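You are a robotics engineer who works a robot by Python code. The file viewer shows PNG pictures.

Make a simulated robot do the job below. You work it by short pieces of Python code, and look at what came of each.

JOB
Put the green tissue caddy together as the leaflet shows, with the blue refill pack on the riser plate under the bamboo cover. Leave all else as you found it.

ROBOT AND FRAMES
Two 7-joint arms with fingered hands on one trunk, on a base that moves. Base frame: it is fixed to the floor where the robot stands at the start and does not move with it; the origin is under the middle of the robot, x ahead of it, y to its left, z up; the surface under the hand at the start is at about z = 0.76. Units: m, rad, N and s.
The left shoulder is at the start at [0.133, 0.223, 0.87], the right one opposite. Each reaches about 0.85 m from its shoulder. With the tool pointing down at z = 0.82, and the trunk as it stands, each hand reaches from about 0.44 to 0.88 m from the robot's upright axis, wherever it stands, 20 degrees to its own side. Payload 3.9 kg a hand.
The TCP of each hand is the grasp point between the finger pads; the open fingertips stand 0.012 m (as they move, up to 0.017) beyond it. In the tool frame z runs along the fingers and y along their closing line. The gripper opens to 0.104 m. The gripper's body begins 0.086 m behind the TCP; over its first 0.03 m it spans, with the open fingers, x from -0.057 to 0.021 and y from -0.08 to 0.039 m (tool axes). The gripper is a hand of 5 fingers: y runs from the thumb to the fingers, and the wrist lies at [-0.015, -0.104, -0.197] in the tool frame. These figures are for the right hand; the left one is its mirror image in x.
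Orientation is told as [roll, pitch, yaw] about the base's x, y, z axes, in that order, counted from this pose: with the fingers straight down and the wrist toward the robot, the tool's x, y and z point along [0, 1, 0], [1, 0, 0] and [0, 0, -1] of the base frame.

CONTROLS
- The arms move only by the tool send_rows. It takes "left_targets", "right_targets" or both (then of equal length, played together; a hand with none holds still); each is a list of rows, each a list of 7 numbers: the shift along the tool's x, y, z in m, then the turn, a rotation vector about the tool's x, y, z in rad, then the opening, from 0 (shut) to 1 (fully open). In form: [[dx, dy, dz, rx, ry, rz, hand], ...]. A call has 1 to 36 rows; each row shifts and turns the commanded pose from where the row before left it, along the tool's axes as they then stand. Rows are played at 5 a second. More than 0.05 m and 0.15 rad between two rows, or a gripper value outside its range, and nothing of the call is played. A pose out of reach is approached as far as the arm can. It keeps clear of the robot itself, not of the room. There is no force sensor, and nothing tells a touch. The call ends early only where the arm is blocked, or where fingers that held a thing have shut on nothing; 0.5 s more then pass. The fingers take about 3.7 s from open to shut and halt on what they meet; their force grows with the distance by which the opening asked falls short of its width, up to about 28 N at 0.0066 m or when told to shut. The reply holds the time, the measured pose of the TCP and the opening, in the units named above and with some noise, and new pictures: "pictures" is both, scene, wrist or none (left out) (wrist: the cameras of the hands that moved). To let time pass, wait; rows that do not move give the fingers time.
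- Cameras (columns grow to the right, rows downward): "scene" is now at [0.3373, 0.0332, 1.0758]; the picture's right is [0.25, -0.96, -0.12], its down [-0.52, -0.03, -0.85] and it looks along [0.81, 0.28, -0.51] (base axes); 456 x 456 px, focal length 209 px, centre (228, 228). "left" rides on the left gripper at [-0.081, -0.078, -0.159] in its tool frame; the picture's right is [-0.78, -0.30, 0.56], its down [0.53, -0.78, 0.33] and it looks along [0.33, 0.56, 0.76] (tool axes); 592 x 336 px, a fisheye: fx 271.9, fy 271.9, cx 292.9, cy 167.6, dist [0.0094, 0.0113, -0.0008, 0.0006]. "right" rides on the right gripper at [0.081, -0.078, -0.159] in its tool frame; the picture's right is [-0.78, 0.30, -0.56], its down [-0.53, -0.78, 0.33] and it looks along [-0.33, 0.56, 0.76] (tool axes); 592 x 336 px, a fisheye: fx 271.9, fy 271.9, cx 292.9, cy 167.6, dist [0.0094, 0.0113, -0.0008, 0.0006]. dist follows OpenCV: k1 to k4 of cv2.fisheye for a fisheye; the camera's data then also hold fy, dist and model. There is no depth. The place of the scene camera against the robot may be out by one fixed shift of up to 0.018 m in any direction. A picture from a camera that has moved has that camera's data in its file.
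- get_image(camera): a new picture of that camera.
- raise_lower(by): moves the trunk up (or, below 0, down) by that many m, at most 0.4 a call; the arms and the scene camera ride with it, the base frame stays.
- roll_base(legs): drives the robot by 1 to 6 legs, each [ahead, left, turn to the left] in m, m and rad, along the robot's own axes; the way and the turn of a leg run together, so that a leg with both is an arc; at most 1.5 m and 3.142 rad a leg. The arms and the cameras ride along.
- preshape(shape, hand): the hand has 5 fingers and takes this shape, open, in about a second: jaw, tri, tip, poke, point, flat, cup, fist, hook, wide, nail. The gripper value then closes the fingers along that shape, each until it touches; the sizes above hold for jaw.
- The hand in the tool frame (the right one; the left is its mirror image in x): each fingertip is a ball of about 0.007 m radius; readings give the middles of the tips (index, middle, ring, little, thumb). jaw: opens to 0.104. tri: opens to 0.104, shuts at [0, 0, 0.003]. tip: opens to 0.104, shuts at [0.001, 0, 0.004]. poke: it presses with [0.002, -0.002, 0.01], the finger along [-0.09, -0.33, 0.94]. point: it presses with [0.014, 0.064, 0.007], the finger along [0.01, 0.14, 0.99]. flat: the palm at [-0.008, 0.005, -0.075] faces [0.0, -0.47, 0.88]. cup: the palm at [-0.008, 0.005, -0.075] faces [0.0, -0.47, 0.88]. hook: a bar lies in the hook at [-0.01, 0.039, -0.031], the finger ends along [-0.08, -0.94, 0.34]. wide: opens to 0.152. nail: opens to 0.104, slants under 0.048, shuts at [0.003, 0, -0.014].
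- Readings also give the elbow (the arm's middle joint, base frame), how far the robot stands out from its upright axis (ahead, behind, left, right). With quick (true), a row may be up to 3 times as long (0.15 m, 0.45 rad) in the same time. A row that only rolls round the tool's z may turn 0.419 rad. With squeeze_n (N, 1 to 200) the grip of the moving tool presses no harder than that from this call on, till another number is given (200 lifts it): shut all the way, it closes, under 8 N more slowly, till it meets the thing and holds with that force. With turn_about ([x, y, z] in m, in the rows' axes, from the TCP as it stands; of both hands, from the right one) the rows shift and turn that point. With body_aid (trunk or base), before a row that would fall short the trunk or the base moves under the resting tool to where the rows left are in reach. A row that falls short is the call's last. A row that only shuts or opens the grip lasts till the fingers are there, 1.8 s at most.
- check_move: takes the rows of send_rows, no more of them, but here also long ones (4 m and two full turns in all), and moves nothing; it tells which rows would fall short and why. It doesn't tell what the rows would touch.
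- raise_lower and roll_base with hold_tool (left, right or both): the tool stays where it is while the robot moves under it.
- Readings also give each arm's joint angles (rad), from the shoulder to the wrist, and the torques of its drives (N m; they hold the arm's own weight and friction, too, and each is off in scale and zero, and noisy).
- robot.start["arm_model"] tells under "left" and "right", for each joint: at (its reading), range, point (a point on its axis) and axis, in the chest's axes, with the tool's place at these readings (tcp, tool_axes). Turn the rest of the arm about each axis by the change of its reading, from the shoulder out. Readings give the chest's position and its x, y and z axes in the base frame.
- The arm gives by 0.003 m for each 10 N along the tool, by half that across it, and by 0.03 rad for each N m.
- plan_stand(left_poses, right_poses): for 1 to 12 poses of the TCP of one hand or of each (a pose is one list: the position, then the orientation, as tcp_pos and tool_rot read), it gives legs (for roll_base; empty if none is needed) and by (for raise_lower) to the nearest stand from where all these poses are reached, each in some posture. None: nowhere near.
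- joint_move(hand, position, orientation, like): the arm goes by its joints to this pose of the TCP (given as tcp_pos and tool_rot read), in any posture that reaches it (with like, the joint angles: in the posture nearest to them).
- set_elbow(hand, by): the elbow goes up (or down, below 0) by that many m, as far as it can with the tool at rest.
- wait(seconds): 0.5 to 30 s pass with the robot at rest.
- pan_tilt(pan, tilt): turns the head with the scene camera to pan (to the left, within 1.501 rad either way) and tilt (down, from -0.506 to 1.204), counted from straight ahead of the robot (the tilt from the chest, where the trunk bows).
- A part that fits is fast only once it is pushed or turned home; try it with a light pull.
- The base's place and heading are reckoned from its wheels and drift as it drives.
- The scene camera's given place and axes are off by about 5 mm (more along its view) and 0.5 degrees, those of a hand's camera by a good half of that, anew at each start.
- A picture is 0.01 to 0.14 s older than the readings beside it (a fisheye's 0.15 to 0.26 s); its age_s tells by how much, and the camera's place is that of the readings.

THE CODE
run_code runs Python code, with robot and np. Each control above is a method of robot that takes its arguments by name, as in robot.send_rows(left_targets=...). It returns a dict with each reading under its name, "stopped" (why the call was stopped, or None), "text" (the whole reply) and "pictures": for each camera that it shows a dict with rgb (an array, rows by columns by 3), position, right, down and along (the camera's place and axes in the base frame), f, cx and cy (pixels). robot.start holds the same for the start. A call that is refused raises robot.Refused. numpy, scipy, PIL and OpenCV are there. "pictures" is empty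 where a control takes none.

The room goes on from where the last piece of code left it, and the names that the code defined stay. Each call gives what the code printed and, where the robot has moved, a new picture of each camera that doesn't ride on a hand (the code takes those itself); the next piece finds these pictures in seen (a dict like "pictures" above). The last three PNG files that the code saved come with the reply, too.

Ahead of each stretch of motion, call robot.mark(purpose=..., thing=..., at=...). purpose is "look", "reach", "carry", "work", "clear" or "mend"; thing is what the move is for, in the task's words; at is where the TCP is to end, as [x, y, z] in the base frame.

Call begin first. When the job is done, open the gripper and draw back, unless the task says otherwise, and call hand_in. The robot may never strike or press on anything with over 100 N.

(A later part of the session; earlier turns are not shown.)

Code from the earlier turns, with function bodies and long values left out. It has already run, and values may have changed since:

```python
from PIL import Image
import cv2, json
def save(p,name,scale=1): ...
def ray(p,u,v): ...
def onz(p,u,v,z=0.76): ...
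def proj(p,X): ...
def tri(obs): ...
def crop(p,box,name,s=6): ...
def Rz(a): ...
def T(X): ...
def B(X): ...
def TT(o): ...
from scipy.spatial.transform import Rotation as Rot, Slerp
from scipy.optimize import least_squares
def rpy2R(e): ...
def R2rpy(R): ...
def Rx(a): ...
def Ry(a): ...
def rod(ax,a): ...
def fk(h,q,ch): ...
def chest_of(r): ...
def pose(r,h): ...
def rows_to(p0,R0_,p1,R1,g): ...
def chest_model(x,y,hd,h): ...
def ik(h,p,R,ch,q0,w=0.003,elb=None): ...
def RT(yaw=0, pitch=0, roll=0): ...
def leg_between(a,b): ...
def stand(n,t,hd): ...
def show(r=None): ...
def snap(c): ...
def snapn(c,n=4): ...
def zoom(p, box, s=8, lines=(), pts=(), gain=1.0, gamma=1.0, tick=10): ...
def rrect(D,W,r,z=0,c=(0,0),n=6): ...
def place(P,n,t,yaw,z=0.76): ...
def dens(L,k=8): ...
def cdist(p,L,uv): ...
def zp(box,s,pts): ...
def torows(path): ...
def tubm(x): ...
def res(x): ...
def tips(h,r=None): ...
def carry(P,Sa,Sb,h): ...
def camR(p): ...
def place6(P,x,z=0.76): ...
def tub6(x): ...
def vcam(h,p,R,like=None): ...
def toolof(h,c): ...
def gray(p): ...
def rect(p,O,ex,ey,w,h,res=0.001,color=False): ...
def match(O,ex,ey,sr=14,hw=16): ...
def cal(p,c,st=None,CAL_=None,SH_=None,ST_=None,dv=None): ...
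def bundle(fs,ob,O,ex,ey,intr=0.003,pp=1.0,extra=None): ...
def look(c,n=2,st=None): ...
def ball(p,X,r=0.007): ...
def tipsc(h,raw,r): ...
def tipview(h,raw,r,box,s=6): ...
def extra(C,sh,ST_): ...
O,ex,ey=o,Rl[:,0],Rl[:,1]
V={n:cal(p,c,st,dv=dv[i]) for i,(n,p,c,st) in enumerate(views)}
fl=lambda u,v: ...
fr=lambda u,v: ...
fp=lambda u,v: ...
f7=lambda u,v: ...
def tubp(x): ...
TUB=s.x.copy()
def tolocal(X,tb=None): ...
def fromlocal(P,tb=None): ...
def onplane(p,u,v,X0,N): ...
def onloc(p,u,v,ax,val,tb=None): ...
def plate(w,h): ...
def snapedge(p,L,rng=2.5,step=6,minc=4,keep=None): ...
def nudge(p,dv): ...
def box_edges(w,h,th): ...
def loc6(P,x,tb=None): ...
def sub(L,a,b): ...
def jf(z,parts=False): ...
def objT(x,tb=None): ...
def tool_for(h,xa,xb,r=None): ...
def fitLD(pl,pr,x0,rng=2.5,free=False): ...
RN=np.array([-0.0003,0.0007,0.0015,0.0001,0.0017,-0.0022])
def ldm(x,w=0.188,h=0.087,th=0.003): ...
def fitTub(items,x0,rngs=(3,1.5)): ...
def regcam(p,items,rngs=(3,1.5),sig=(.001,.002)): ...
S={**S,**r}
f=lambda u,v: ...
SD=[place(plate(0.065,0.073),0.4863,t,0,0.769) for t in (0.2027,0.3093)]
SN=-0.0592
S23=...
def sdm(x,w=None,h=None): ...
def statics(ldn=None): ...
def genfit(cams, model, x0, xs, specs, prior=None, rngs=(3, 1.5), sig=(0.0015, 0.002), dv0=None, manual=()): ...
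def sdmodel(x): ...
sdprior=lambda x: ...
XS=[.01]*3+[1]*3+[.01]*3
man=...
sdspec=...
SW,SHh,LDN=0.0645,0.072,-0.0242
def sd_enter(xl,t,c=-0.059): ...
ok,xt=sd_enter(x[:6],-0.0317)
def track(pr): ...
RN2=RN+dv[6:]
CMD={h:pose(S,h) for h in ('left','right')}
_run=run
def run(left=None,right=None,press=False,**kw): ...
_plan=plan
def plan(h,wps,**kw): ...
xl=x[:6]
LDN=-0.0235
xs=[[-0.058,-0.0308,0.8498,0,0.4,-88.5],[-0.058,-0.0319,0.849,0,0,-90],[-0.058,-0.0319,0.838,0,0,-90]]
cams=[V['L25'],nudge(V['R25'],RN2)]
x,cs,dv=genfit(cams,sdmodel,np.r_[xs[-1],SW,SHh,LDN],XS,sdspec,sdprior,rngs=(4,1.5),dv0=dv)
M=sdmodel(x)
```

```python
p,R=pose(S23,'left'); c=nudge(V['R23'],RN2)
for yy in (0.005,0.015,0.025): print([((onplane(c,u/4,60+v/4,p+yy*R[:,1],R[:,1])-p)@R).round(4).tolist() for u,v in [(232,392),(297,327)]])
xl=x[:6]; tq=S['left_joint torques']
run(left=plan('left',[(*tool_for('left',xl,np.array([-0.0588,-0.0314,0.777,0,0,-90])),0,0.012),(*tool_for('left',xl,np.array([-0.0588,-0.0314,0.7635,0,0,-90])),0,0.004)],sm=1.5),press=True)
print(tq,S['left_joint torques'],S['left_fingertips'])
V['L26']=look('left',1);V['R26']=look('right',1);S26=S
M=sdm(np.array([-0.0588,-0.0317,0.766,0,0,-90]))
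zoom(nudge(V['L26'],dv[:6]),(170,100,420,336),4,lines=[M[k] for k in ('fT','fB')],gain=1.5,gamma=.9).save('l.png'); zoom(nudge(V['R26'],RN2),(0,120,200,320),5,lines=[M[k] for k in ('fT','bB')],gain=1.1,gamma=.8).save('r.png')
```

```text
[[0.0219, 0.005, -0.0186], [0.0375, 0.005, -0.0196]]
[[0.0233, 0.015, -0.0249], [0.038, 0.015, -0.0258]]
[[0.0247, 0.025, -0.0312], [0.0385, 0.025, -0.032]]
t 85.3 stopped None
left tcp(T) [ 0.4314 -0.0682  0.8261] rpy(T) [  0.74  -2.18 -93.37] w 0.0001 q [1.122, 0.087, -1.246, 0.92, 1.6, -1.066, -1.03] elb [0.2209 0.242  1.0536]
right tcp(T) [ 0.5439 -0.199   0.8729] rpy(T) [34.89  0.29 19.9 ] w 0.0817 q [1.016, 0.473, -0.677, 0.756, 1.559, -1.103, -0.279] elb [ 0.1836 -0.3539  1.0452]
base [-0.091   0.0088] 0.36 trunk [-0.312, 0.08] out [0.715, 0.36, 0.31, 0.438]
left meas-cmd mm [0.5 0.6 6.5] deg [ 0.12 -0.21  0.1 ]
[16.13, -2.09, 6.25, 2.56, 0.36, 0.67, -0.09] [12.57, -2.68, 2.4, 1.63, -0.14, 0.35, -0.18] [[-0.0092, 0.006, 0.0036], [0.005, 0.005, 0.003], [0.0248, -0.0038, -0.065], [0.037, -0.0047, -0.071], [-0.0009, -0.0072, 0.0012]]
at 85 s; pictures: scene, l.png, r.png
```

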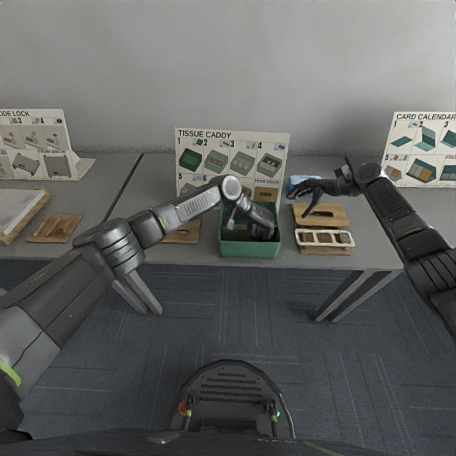

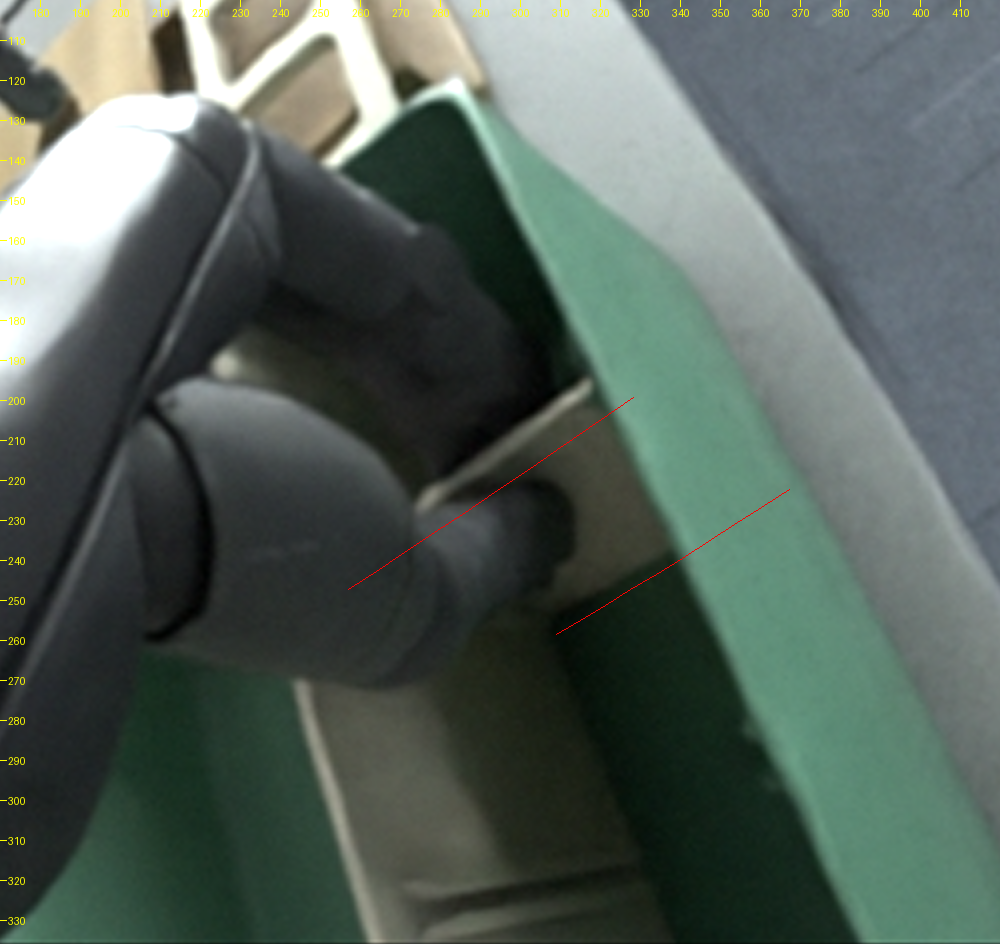

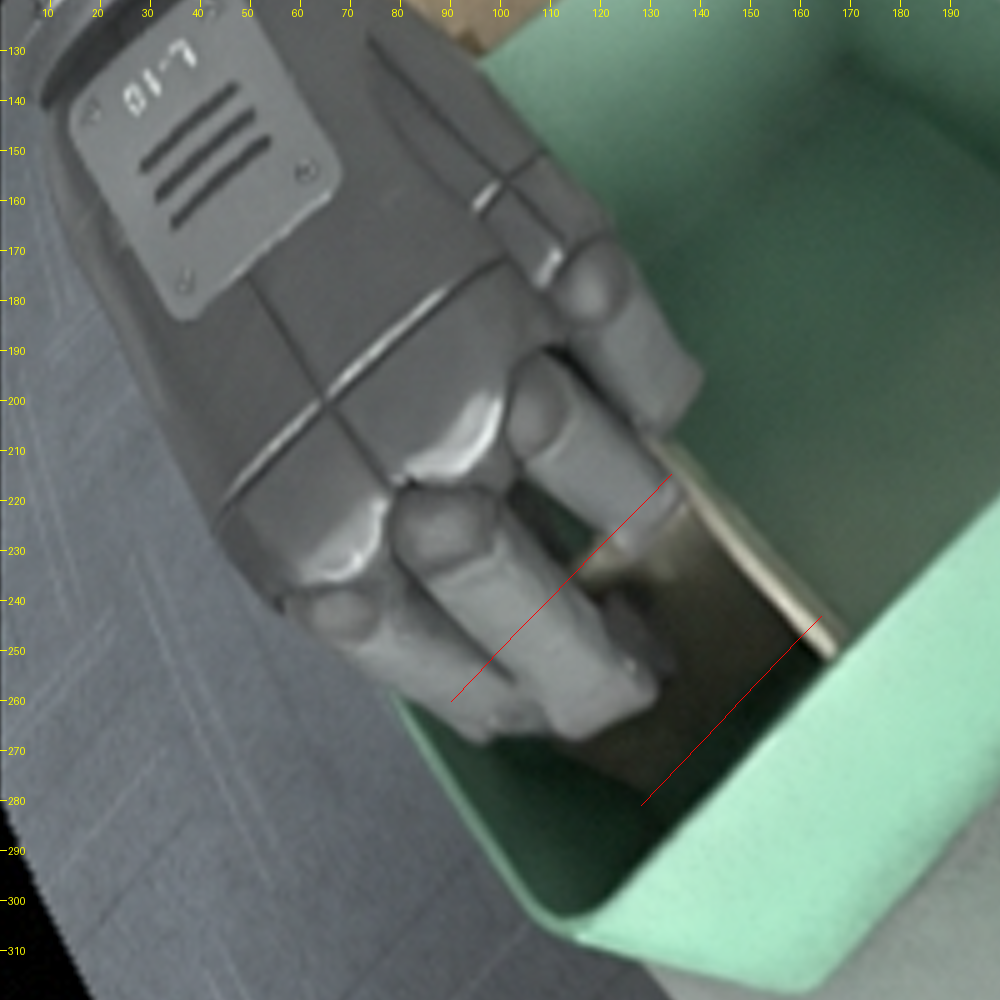

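```python
V['L26']=look('left',4);V['R26']=look('right',3)
cams=[V['L26'],nudge(V['R26'],RN2)]; track(cams[1])
def mod(x):
    M=tubp(TUB); M.update({'ld'+k:v for k,v in ldm(np.array([x[3],0,x[4],0,0,0]),h=x[5]-x[4]).items()}); M.update(sdm(np.array([-0.0588,x[0],x[1],x[2],0,-90]))); return M
sp=[(0,'bT',(.4,.85),None,4),(0,'fB',(.1,.45),None,4),(0,'in',None,lambda u,v:u>288 and v>128 and not (185<v<240 or 275<v<300),3),(0,'in',None,lambda u,v:256<u<280 and v<150,3),(0,'top',None,lambda u,v:u<200 and v>275,3),(0,'ldbT',None,lambda u,v:v>275,2),(0,'ldfB',None,lambda u,v:262<v<312,3),
    (1,'top',None,lambda u,v:(v<125 and u>108) or (u<105 and v>270),2),(1,'in',None,lambda u,v:v>168 and u>115 and not 155<u<175,2),(1,'ldfT',(.83,.97),None,2)]
x_,cs,dv_=genfit(cams,mod,np.array([-0.0317,0.770,0,-0.024,0.766,0.8528]),[.01,.01,1,.01,.01,.01],sp,lambda x:np.array([(x[0]+.0317)/.0005,(x[3]+.024)/.001]),rngs=(4,1.5),dv0=dv)
M=mod(x_)
zoom(cs[0],(270,180,380,290),9,gain=3,gamma=.8).save('l.png'); zoom(cs[1],(70,200,180,310),9,lines=[M['fT']],gain=3,gamma=.8).save('r.png')
```

```text
tub [ 0.4923 -0.0372  0.9429] [(21, -0.27, 0.56), (27, 0.01, 0.38)]
[(0, 'bT', 10, -0.05, 0.15), (0, 'fB', 6, 0.19, 0.29), (0, 'in', 34, 0.01, 0.23), (0, 'top', 3, 0.02, 0.55), (0, 'ldbT', 15, -0.0, 0.13), (0, 'ldfB', 12, 0.02, 0.39), (1, 'top', 34, -0.02, 0.46), (1, 'in', 41, 0.04, 0.36), (1, 'ldfT', 7, -0.05, 0.1)]
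x [-0.0316  0.7708 -0.234  -0.0233  0.7661  0.8531] dv [ 0.0045 -0.0011  0.0006 -0.0013 -0.0009  0.0053  0.0002 -0.      0.0017 -0.0027 -0.0024  0.    ]
at 85 s; pictures: l.png, r.png
```

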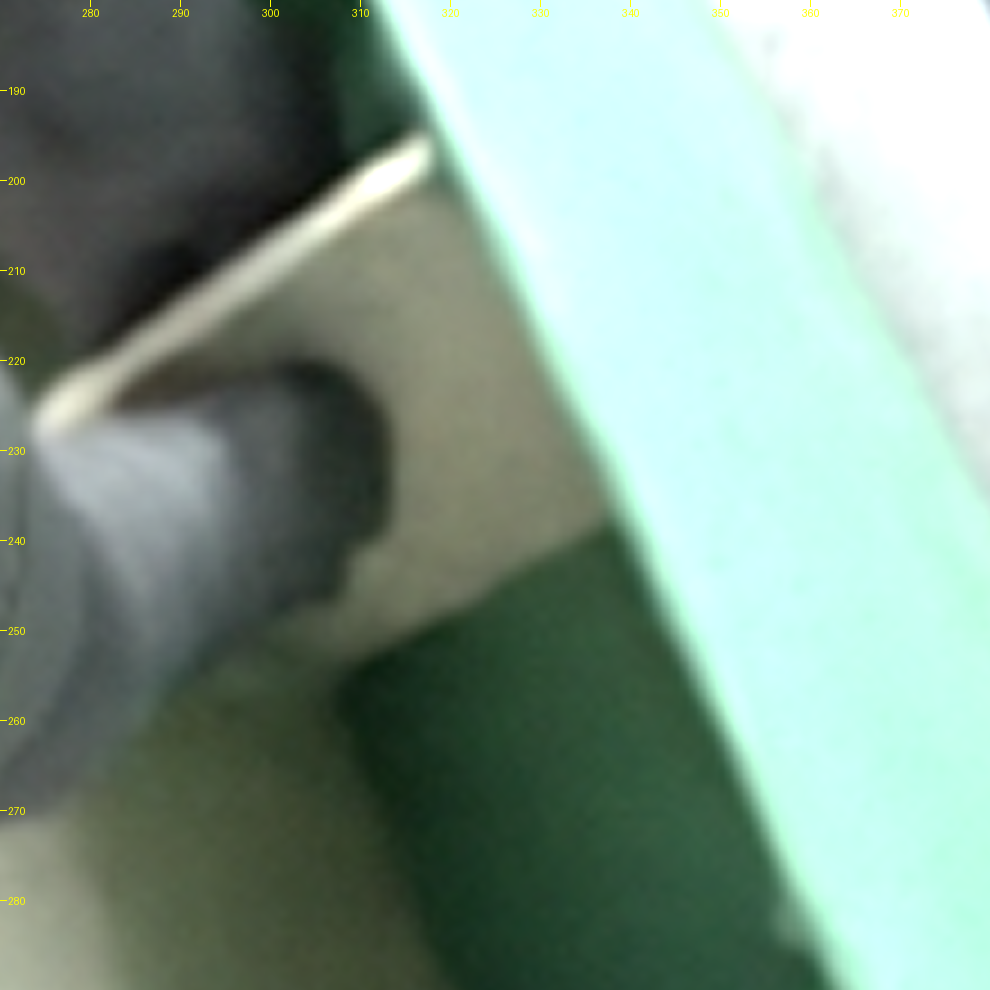

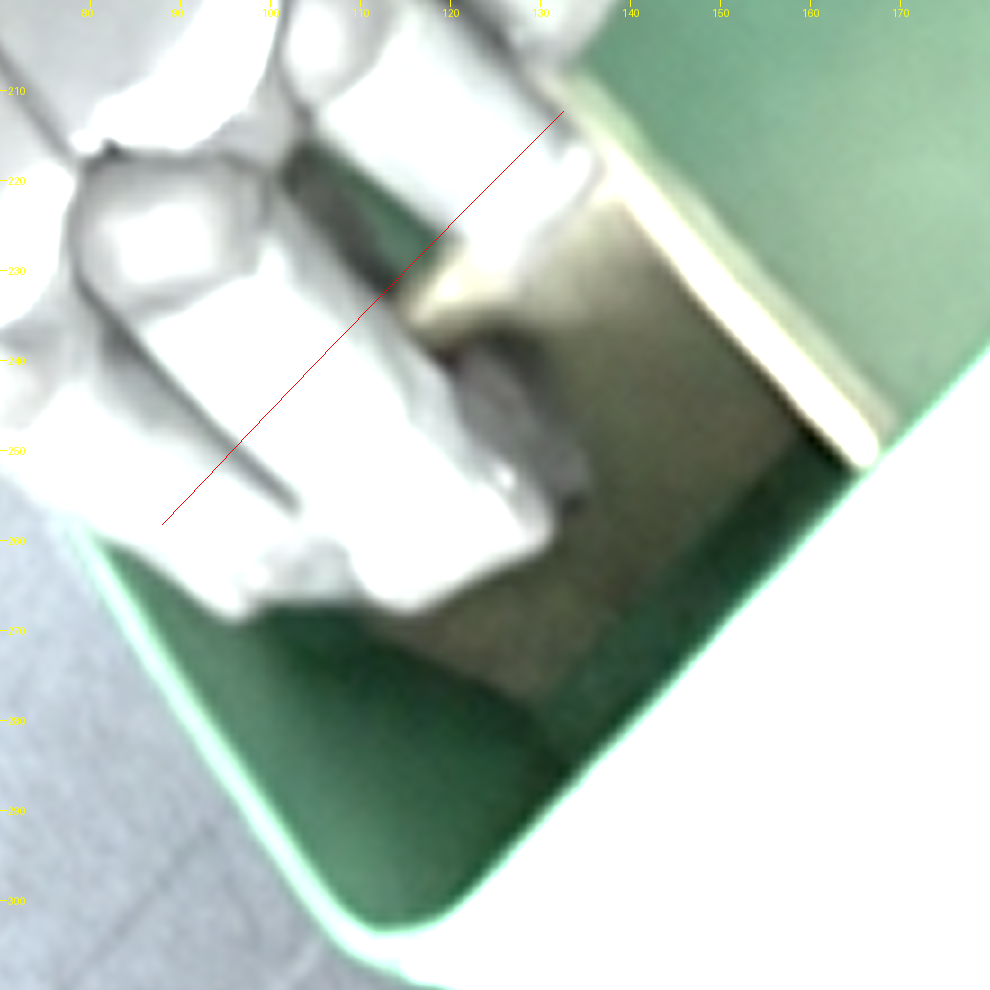

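```python
robot.mark(purpose='clear',thing='first short divider',at=B([0.44,-0.04,0.915]).tolist())
p,R=CMD['left']
run(left=plan('left',[(p+[0,0,0.006],R,0.06,0.006),(p+[0,0,0.007],R,0.2,1),(p+[0,0,0.06],R,0.25,0.025),(B([0.445,-0.02,0.915]),RT(-70),0.33,0.03)],sm=1.5))
V['L27']=look('left',3);V['R27']=look('right',3);S27=S
cams=[V['L27'],nudge(V['R27'],RN2)]; track(cams[1])
M=sdm(np.array([-0.0588,-0.0317,0.766,0,0,-90]))
zoom(nudge(V['L27'],dv[:6]),(200,90,450,336),4,lines=[M[k] for k in ('fT','fB')],gain=1.5,gamma=.9).save('l.png'); zoom(cams[1],(30,130,200,310),6,lines=[M[k] for k in ('fT','bB')],gain=1.3,gamma=.8).save('r.png')
```

```text
t 88.0 stopped None
left tcp(T) [ 0.4455 -0.0202  0.9145] rpy(T) [  0.57   0.06 -70.17] w 0.0338 q [1.269, 0.328, -1.307, 1.335, 1.414, -1.021, -0.319] elb [0.2271 0.3184 1.0995]
right tcp(T) [ 0.5442 -0.1991  0.8744] rpy(T) [35.07  0.23 20.01] w 0.0817 q [1.014, 0.476, -0.677, 0.766, 1.557, -1.103, -0.272] elb [ 0.1849 -0.351   1.0472]
base [-0.091   0.0087] 0.36 trunk [-0.312, 0.08] out [0.716, 0.36, 0.384, 0.439]
left meas-cmd mm [ 0.5 -0.2 -0.5] deg [ 0.25 -0.52 -0.17]
tub [ 0.4912 -0.0371  0.6219] [(25, 0.14, 0.33), (28, 0.02, 0.31)]
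at 88 s; pictures: scene, l.png, r.png
```

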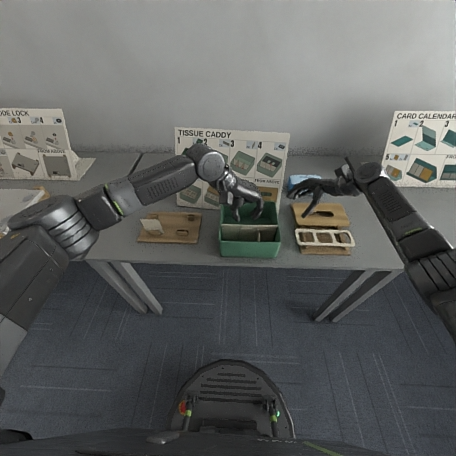

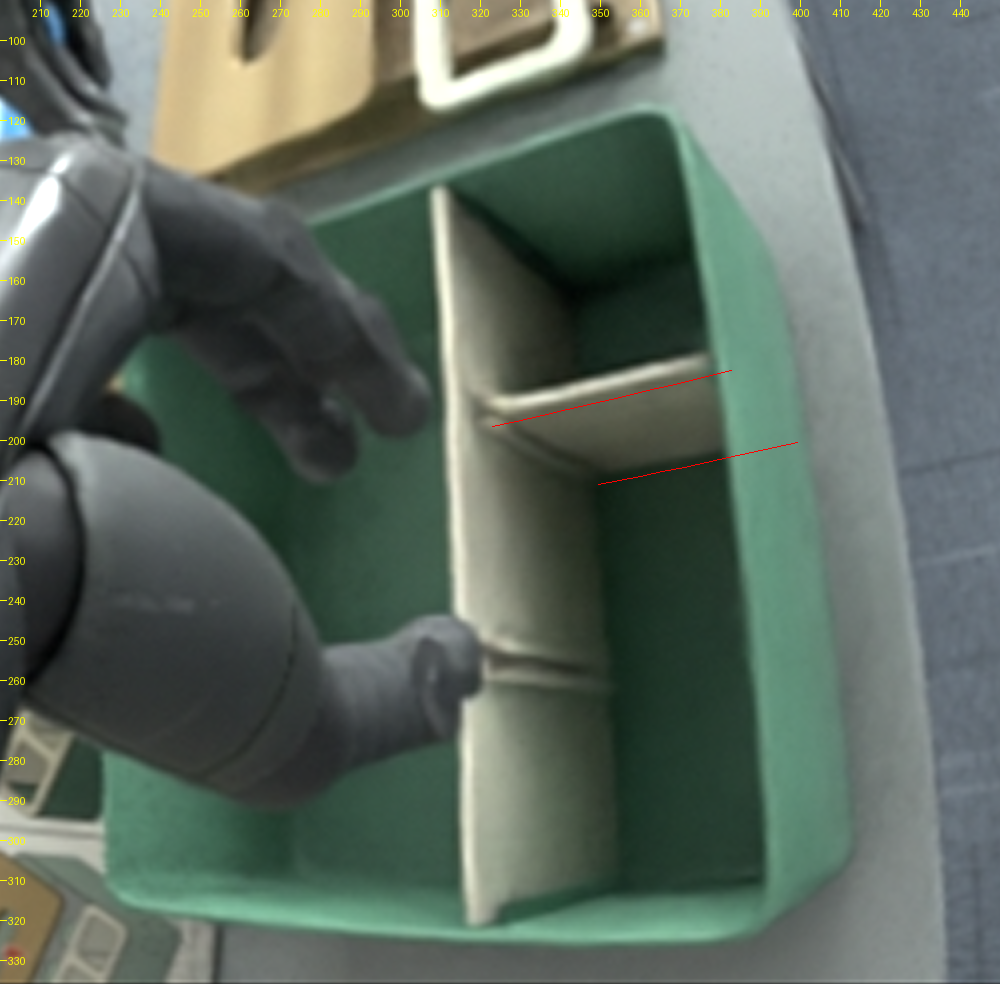

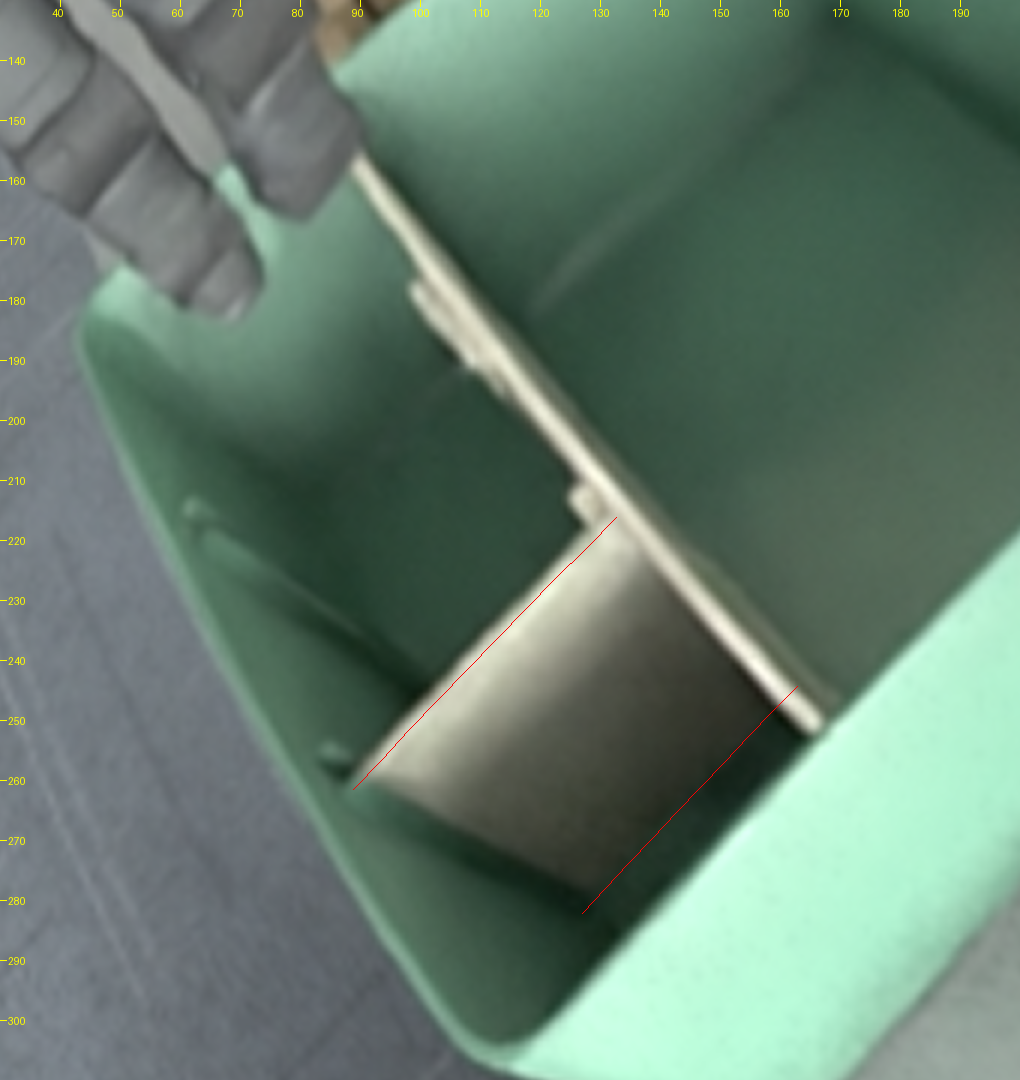

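```python
def mod(x):
    M=tubp(TUB); M.update({'ld'+k:v for k,v in ldm(np.array([x[3],0,x[4],0,0,0]),h=x[5]-x[4]).items()}); M.update(sdm(np.array([-0.0588,x[0],x[1],x[2],x[6],-90]),h=x[7])); return M
sp=[(0,'bT',(.15,.85),None,3),(0,'fB',(.1,.6),None,3),(0,'in',None,lambda u,v:u>368 and 125<v<305 and not (175<v<208),3),(0,'top',None,lambda u,v:280<u<358 and v<150,3),(0,'top',None,lambda u,v:u<380 and v>285 and not 310<u<330,3),(0,'ldbT',None,lambda u,v:145<v<240 or 280<v<312,2),(0,'ldfB',None,lambda u,v:215<v<250 or 268<v<305,3),
    (1,'top',None,lambda u,v:(v<135 and u>98) or (u<105 and v>200),2),(1,'in',None,lambda u,v:v>168 and u>115 and not 155<u<175,2),(1,'ldfT',(.83,.97),None,2),(1,'fT',(.1,.9),None,3),(1,'bB',(.15,.85),None,3)]
x_,cs,dv_=genfit(cams,mod,np.array([-0.0317,0.768,0,-0.024,0.766,0.8528,0,.072]),[.01,.01,1,.01,.01,.01,1,.01],sp,lambda x:np.array([(x[0]+.0317)/.001,(x[3]+.024)/.001,x[6]/.5,(x[7]-.072)/.002]),rngs=(3,1.5),dv0=np.r_[.003,0,.001,0,0,0,np.zeros(6)])
a=np.array(zoom(nudge(V['R26'],RN2),(100,210,170,290),8,gain=3,gamma=.8)); b=np.array(zoom(cams[1],(100,210,170,290),8,gain=2.5,gamma=.8))
Image.fromarray(np.hstack([a,b])).save('r.png')
```

```text
[(0, 'bT', 11, 0.0, 0.13), (0, 'fB', 6, -0.08, 0.14), (0, 'in', 37, 0.06, 0.25), (0, 'top', 20, -0.15, 0.14), (0, 'top', 40, 0.06, 0.45), (0, 'ldbT', 32, -0.01, 0.21), (0, 'ldfB', 19, -0.04, 0.38), (1, 'top', 59, -0.02, 0.48), (1, 'in', 41, -0.0, 0.29), (1, 'ldfT', 7, -0.03, 0.08), (1, 'fT', 13, 0.02, 0.15), (1, 'bB', 9, -0.12, 0.43)]
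x [-0.0331  0.7686  0.2019 -0.0237  0.7657  0.8533 -0.1032  0.073 ] dv [ 0.0033 -0.0016  0.0028 -0.0033  0.0003 -0.0003  0.0003  0.0006  0.0007 -0.0029 -0.0005 -0.0001]
at 88 s; pictures: r.png
```

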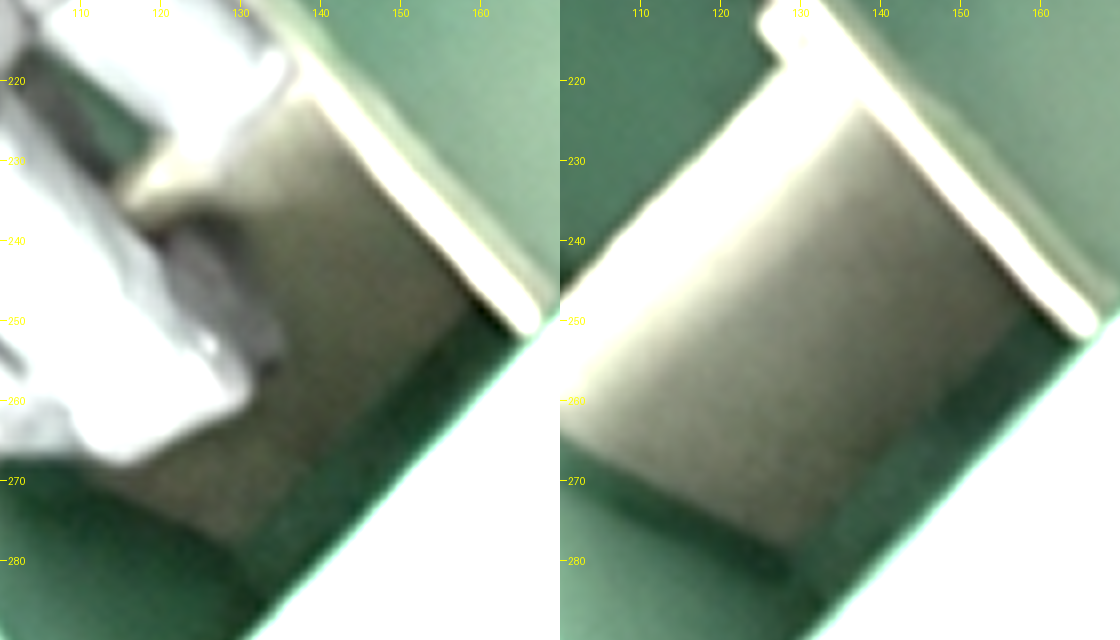

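```python
def stack(names,u0,v0,w,h,res=0.0001):
    ims=[rect(V[n],O+ex*u0+ey*v0,ex,ey,w,h,res,True) for n in names]
    ref=cv2.cvtColor(ims[0],cv2.COLOR_RGB2GRAY); acc=np.zeros_like(ims[0]); wt=np.zeros(ref.shape,np.float32)
    for n,im in zip(names,ims):
        g=cv2.cvtColor(im,cv2.COLOR_RGB2GRAY); m=cv2.erode((g>8).astype(np.uint8),np.ones((41,41),np.uint8)); Wm=np.eye(2,3,dtype=np.float32)
        try: cc,Wm=cv2.findTransformECC(ref,g,Wm,cv2.MOTION_AFFINE,(3,40,1e-5),m,9)
        except Exception as e: print(n,'fail'); continue
        print(n,round(cc,3),end=' ')
        if cc<0.9: continue
        im=cv2.warpAffine(im,Wm,(w,h),flags=cv2.INTER_LINEAR|cv2.WARP_INVERSE_MAP); m=cv2.warpAffine(m.astype(np.float32),Wm,(w,h),flags=cv2.INTER_LINEAR|cv2.WARP_INVERSE_MAP)>0.99
        im=im*(ims[0][m].mean(0)/im[m].mean(0)); acc+=im*m[...,None]; wt+=m
    return acc/np.maximum(wt,1)[...,None]
im4=stack(['R0','R11','R13','R14','R17','R20','R23','R27'],0.310,0.06,1000,1050)
sh_=im4+1.2*(im4-cv2.GaussianBlur(im4,(0,0),10))
Image.fromarray(np.clip(sh_*1.3,0,255).astype(np.uint8)).save('l.png')
```

```text
R0 1.0 R11 0.99 R13 0.993 R14 0.992 R17 0.992 R20 0.993 R23 0.994 R27 0.992
at 88 s; pictures: l.png
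```

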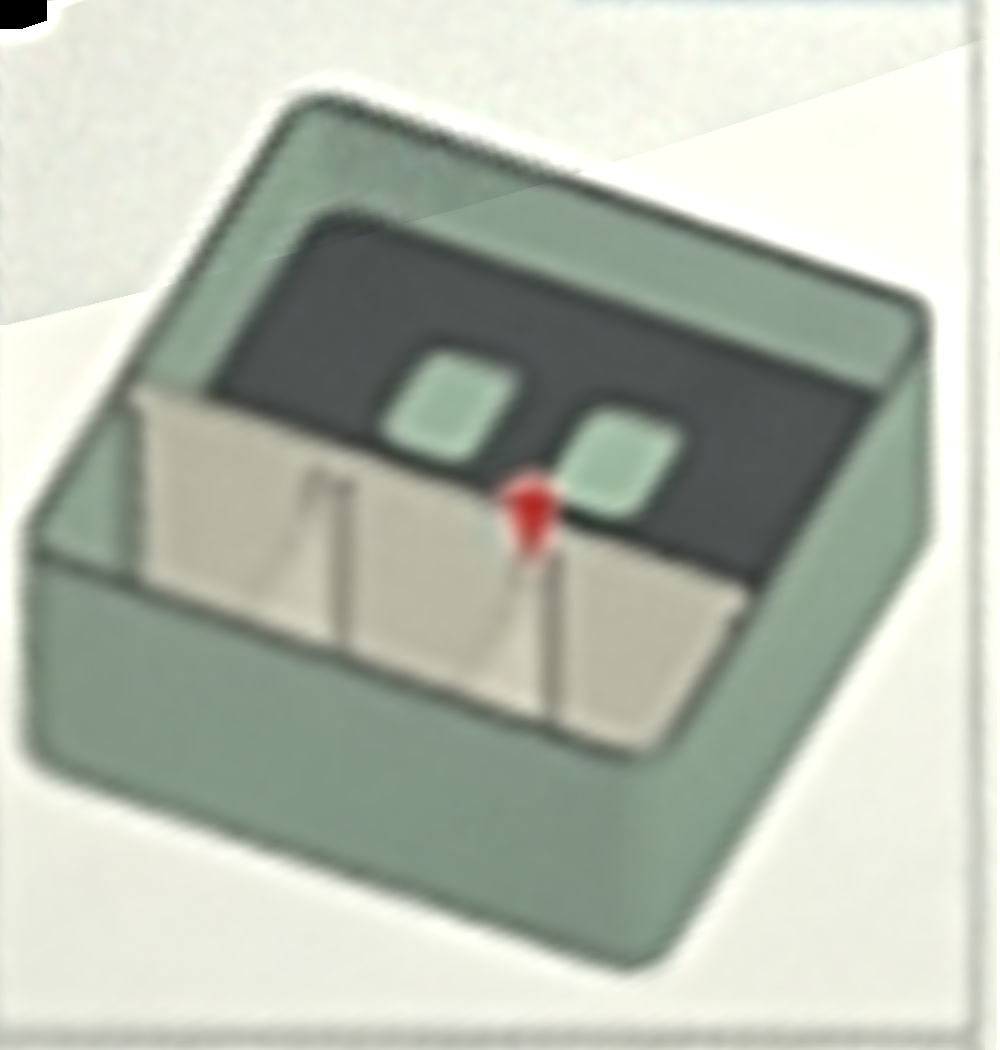

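```python
g=B([0.4866,0.3078,0.8325])
robot.mark(purpose='reach',thing='second short divider',at=g.tolist())
ok=run(left=plan('left',[(B([0.485,0.28,0.905]),RT(),0.35,0.035),(g+[0,0,0.035],RT(),0.33,0.02),(g,RT(),0.2,0.013),(None,None,0.0,1),(None,None,0.0,1,2)],sm=1.5),squeeze_n=15)
print(S['left_fingertips']); S28=S; V['L28']=look('left',1)
zoom(V['L28'],(200,120,420,336),4,lines=SD[1:],gain=1.2).save('l.png')
```

```text
t 95.4 stopped None
left tcp(T) [0.4873 0.3083 0.834 ] rpy(T) [ 0.17  0.11 -0.44] w 0.0044 q [1.031, 0.874, -1.241, 1.489, 0.799, -0.913, 0.749] elb [0.1196 0.4688 1.086 ]
right tcp(T) [ 0.5424 -0.198   0.873 ] rpy(T) [35.01  0.17 19.9 ] w 0.0817 q [1.016, 0.475, -0.677, 0.761, 1.559, -1.103, -0.276] elb [ 0.1849 -0.351   1.0472]
base [-0.091   0.0087] 0.36 trunk [-0.312, 0.08] out [0.716, 0.36, 0.536, 0.437]
left meas-cmd mm [0.7 0.5 1.5] deg [ 0.17  0.11 -0.44]
[[-0.0078, 0.0077, 0.003], [0.0098, 0.0085, 0.004], [0.0251, -0.0039, -0.066], [0.0367, -0.0051, -0.0696], [-0.0005, -0.0051, 0.002]]
at 95 s; pictures: scene, l.png
```

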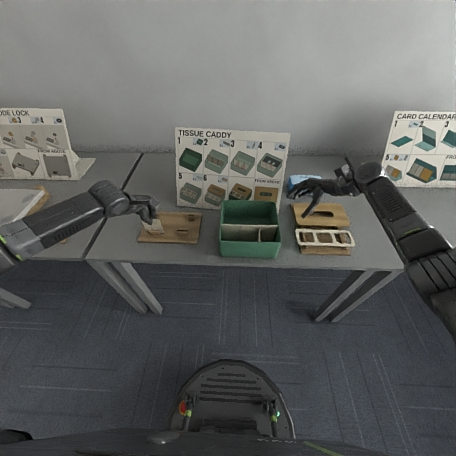

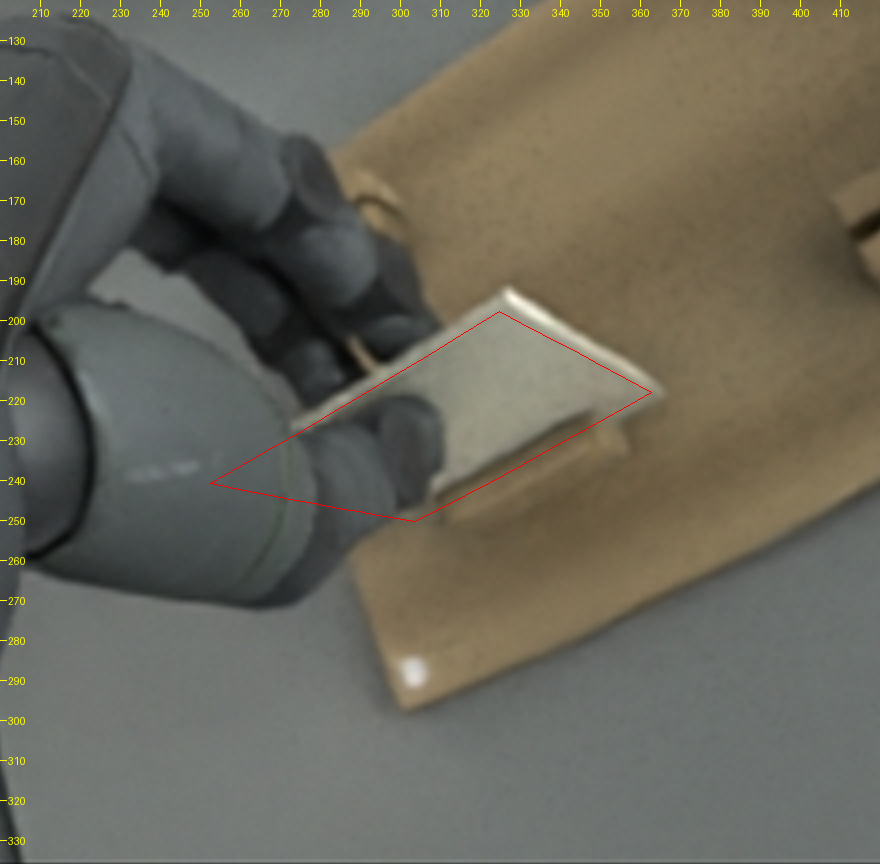

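```python
tg=fromlocal([SN-0.003,0.0325,0.930])
robot.mark(purpose='carry',thing='second short divider',at=(tg-[0,0,0.10]).tolist())
p,R=CMD['left']
run(left=plan('left',[(p+[0,0,0.025],RT(),0,0.012),(p+[0,0,0.112],RT(-12),0,0.03),(tg+B([0.005,0.02,0.014]),RT(-85),0,0.035),(tg,RT(-90.5),0,0.015)],wrot=0.14))
print(S['left_fingertips'])
V['L29']=look('left',2);V['R29']=look('right',2);S29=S
cams=[V['L29'],nudge(V['R29'],RN2)]; track(cams[1])
sd=carry(SD[1],S28,S29,'left')
zoom(nudge(V['L29'],dv[:6]),(150,60,450,336),4,lines=[sd]+list(tubp(TUB).values())[::2],gain=1.2).save('l.png')
zoom(cams[1],(0,60,270,320),4,lines=[sd]+list(tubp(TUB).values())[::2],gain=1.).save('r.png')
```

```text
t 100.3 stopped None
left tcp(T) [ 0.4276 -0.0048  0.9302] rpy(T) [ -0.11  -0.34 -90.34] w 0.0052 q [1.267, 0.316, -1.225, 1.246, 1.641, -1.203, -0.78] elb [0.2289 0.3157 1.1004]
right tcp(T) [ 0.5434 -0.1983  0.8751] rpy(T) [35.07  0.06 19.9 ] w 0.0817 q [1.014, 0.476, -0.677, 0.768, 1.557, -1.103, -0.271] elb [ 0.1853 -0.3551  1.0465]
base [-0.091   0.0087] 0.36 trunk [-0.312, 0.08] out [0.716, 0.36, 0.384, 0.439]
left meas-cmd mm [-1.   0.5  0.2] deg [-0.34  0.12  0.16]
[[-0.0078, 0.0077, 0.003], [0.0088, 0.0069, 0.0032], [0.0251, -0.0039, -0.066], [0.0367, -0.0051, -0.0696], [-0.0003, -0.005, 0.0018]]
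tub [ 0.4912 -0.0369  0.6069] [(25, 0.17, 0.31), (27, 0.02, 0.3)]
at 100 s; pictures: scene, l.png, r.png
```

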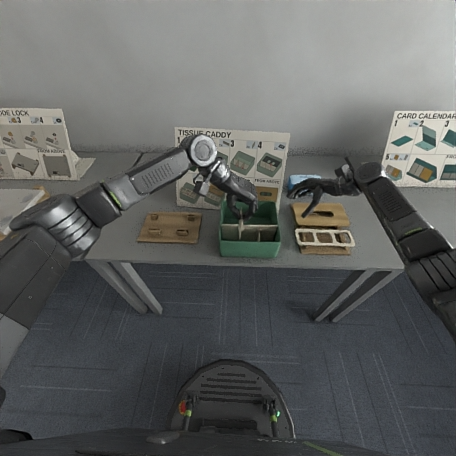

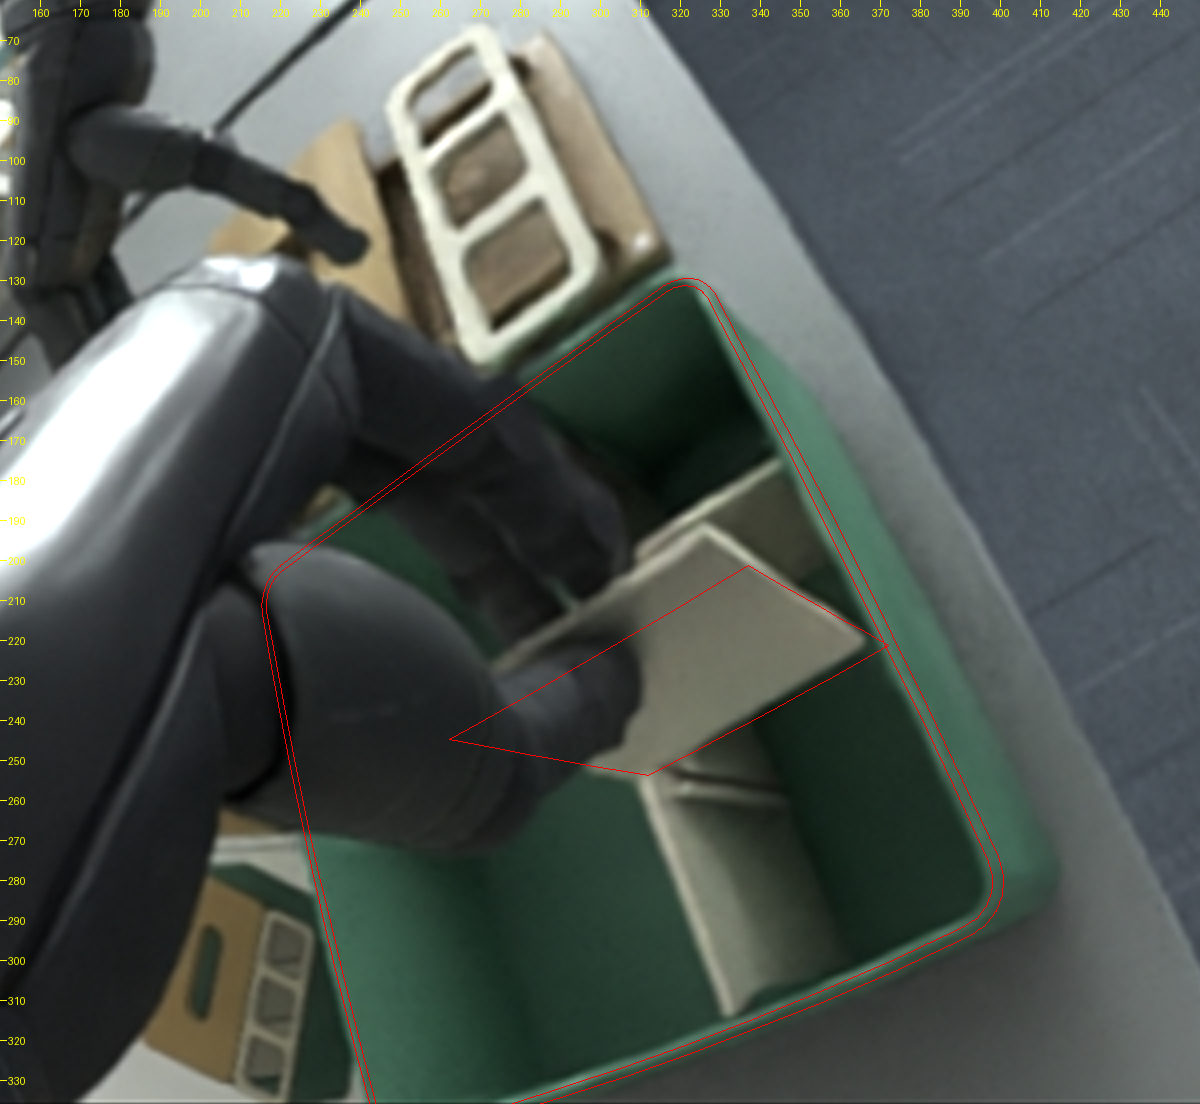

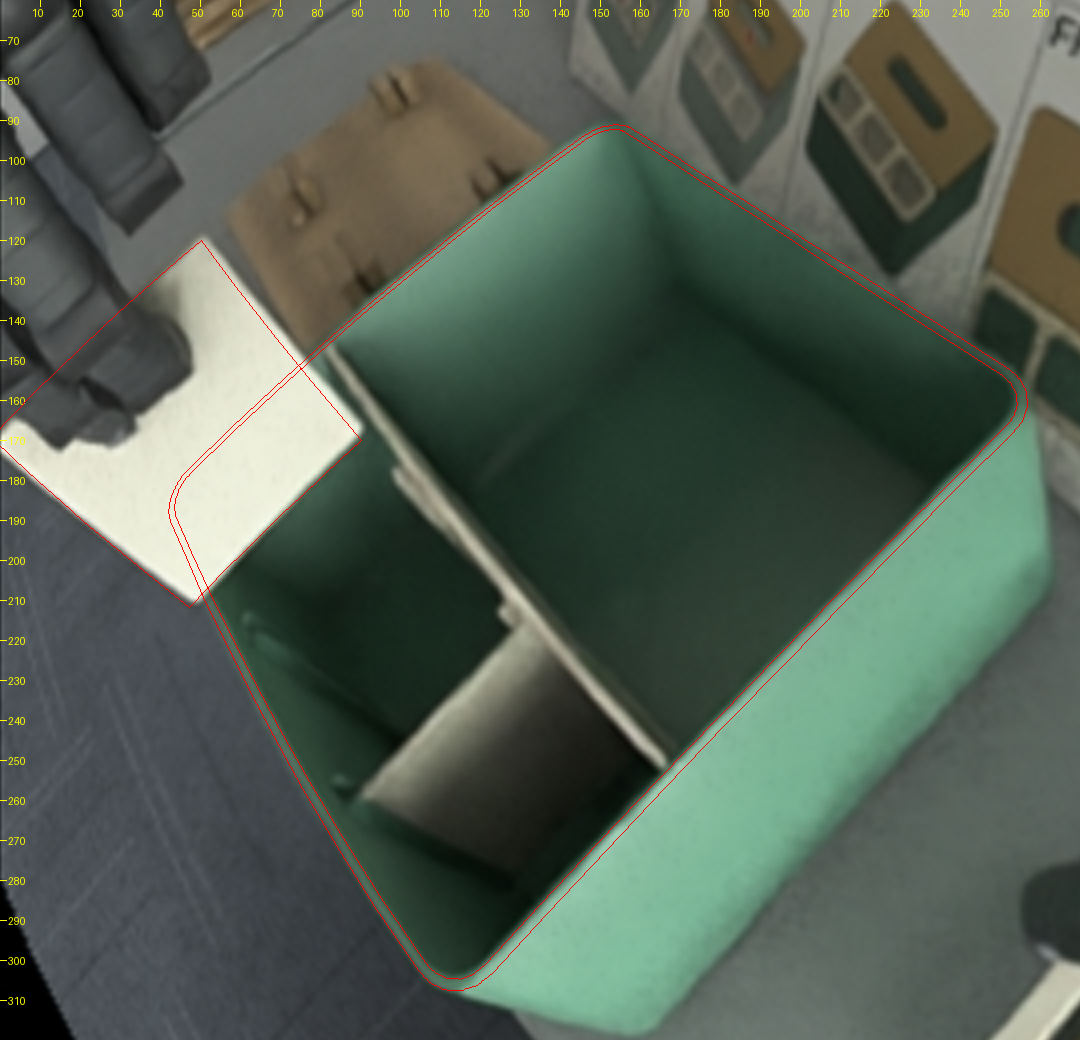

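```python
sdspec2=[(0,'bT',(.4,.65),None,3),(0,'bR',(.15,.95),None,3),(0,'fB',(.2,.95),None,3),(0,'top',None,lambda u,v:(303<u<322 and v<150) or (u<260 and v>272),3),(0,'in',None,lambda u,v:u>326 and not (170<v<230) and v<312,3),(0,'in',None,lambda u,v:280<u<325 and v>312,3),(0,'ldbT',None,lambda u,v:258<v<310,2),
        (1,'bB',(.07,.93),None,3),(1,'bR',(.05,.9),None,3),(1,'fL',(.05,.95),None,2),(1,'fT',(.03,.25),None,2),(1,'top',None,lambda u,v:(v<132 and u>99) or (u<105 and v>225),2),(1,'in',None,lambda u,v:v>168 and u>115 and not 155<u<175,2),(1,'ldfT',(.83,.97),None,2),(1,'ldfT',(.05,.3),None,1.5)]
man=[(0,'bT',zp((150,60),4,[(690,530),(520,640)])),(0,'bR',zp((150,60),4,[(720,531),(850,622)])),(0,'fB',zp((150,60),4,[(850,655),(700,741)])),(0,'fL',zp((150,60),4,[(600,773),(630,779)]))]
x,cs,dv2=genfit(cams,sdmodel,np.r_[-0.0615,0.032,0.867,0,1,-90,SW,SHh,LDN],XS,sdspec2,lambda x:(x[6:]-[SW,SHh,LDN])/.0007,rngs=(3,2,1.5),dv0=np.r_[dv[:6]+[0,0,0,0.004,0,0],np.zeros(6)],manual=man)
print(tolocal(loc6(plate(x[6],x[7]),x[:6]))[:4],'gap',-TUB[3]/2+TUB[8],x[8]-.0015)
M=sdmodel(x); M.pop('bot')
g2=[(fromlocal([[n_,0.0317,0.853],[n_,0.0317,0.77]]),'cyan') for n_ in (-0.029,-0.088)]
zoom(cs[0],(220,120,420,336),5,lines=list(M.values())+g2,gain=1.3).save('l.png'); zoom(cs[1],(0,110,170,280),6,lines=list(M.values())+g2,gain=1).save('r.png')
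```

```text
[(0, 'bT', 5, 0.45, 0.21), (0, 'bR', 9, 0.2, 0.32), (0, 'fB', 13, 0.04, 0.13), (0, 'top', 18, 0.02, 0.42), (0, 'in', 39, -0.05, 0.38), (0, 'in', 10, -0.1, 0.15), (0, 'ldbT', 14, -0.03, 0.15), (1, 'bB', 13, 0.07, 0.08), (1, 'bR', 13, 0.14, 0.07), (1, 'fL', 14, 0.09, 0.13), (1, 'fT', 4, -0.05, 0.1), (1, 'top', 52, -0.01, 0.34), (1, 'in', 41, 0.02, 0.3), (1, 'ldfT', 7, 0.12, 0.09), (1, 'ldfT', 6, 0.0, 0.06), (0, 'bT', 2, -3.91, 0.1), (0, 'bR', 2, 0.52, 0.14), (0, 'fB', 2, -0.19, 0.24), (0, 'fL', 2, 0.75, 0.14)]
x [ -0.0601   0.0327   0.8665   0.9192   2.3006 -88.6168   0.0652   0.0715  -0.0241] dv [ 0.0033 -0.0013 -0.0002  0.0005 -0.0002 -0.0022 -0.0005  0.0004 -0.0001 -0.0011 -0.002   0.0004]
[[-0.0275  0.0335  0.8671]
 [-0.0927  0.032   0.866 ]
 [-0.0937  0.0291  0.9375]
 [-0.0286  0.0306  0.9385]] gap -0.09232622232304855 -0.025632152059578923
at 100 s; pictures: l.png, r.png
```

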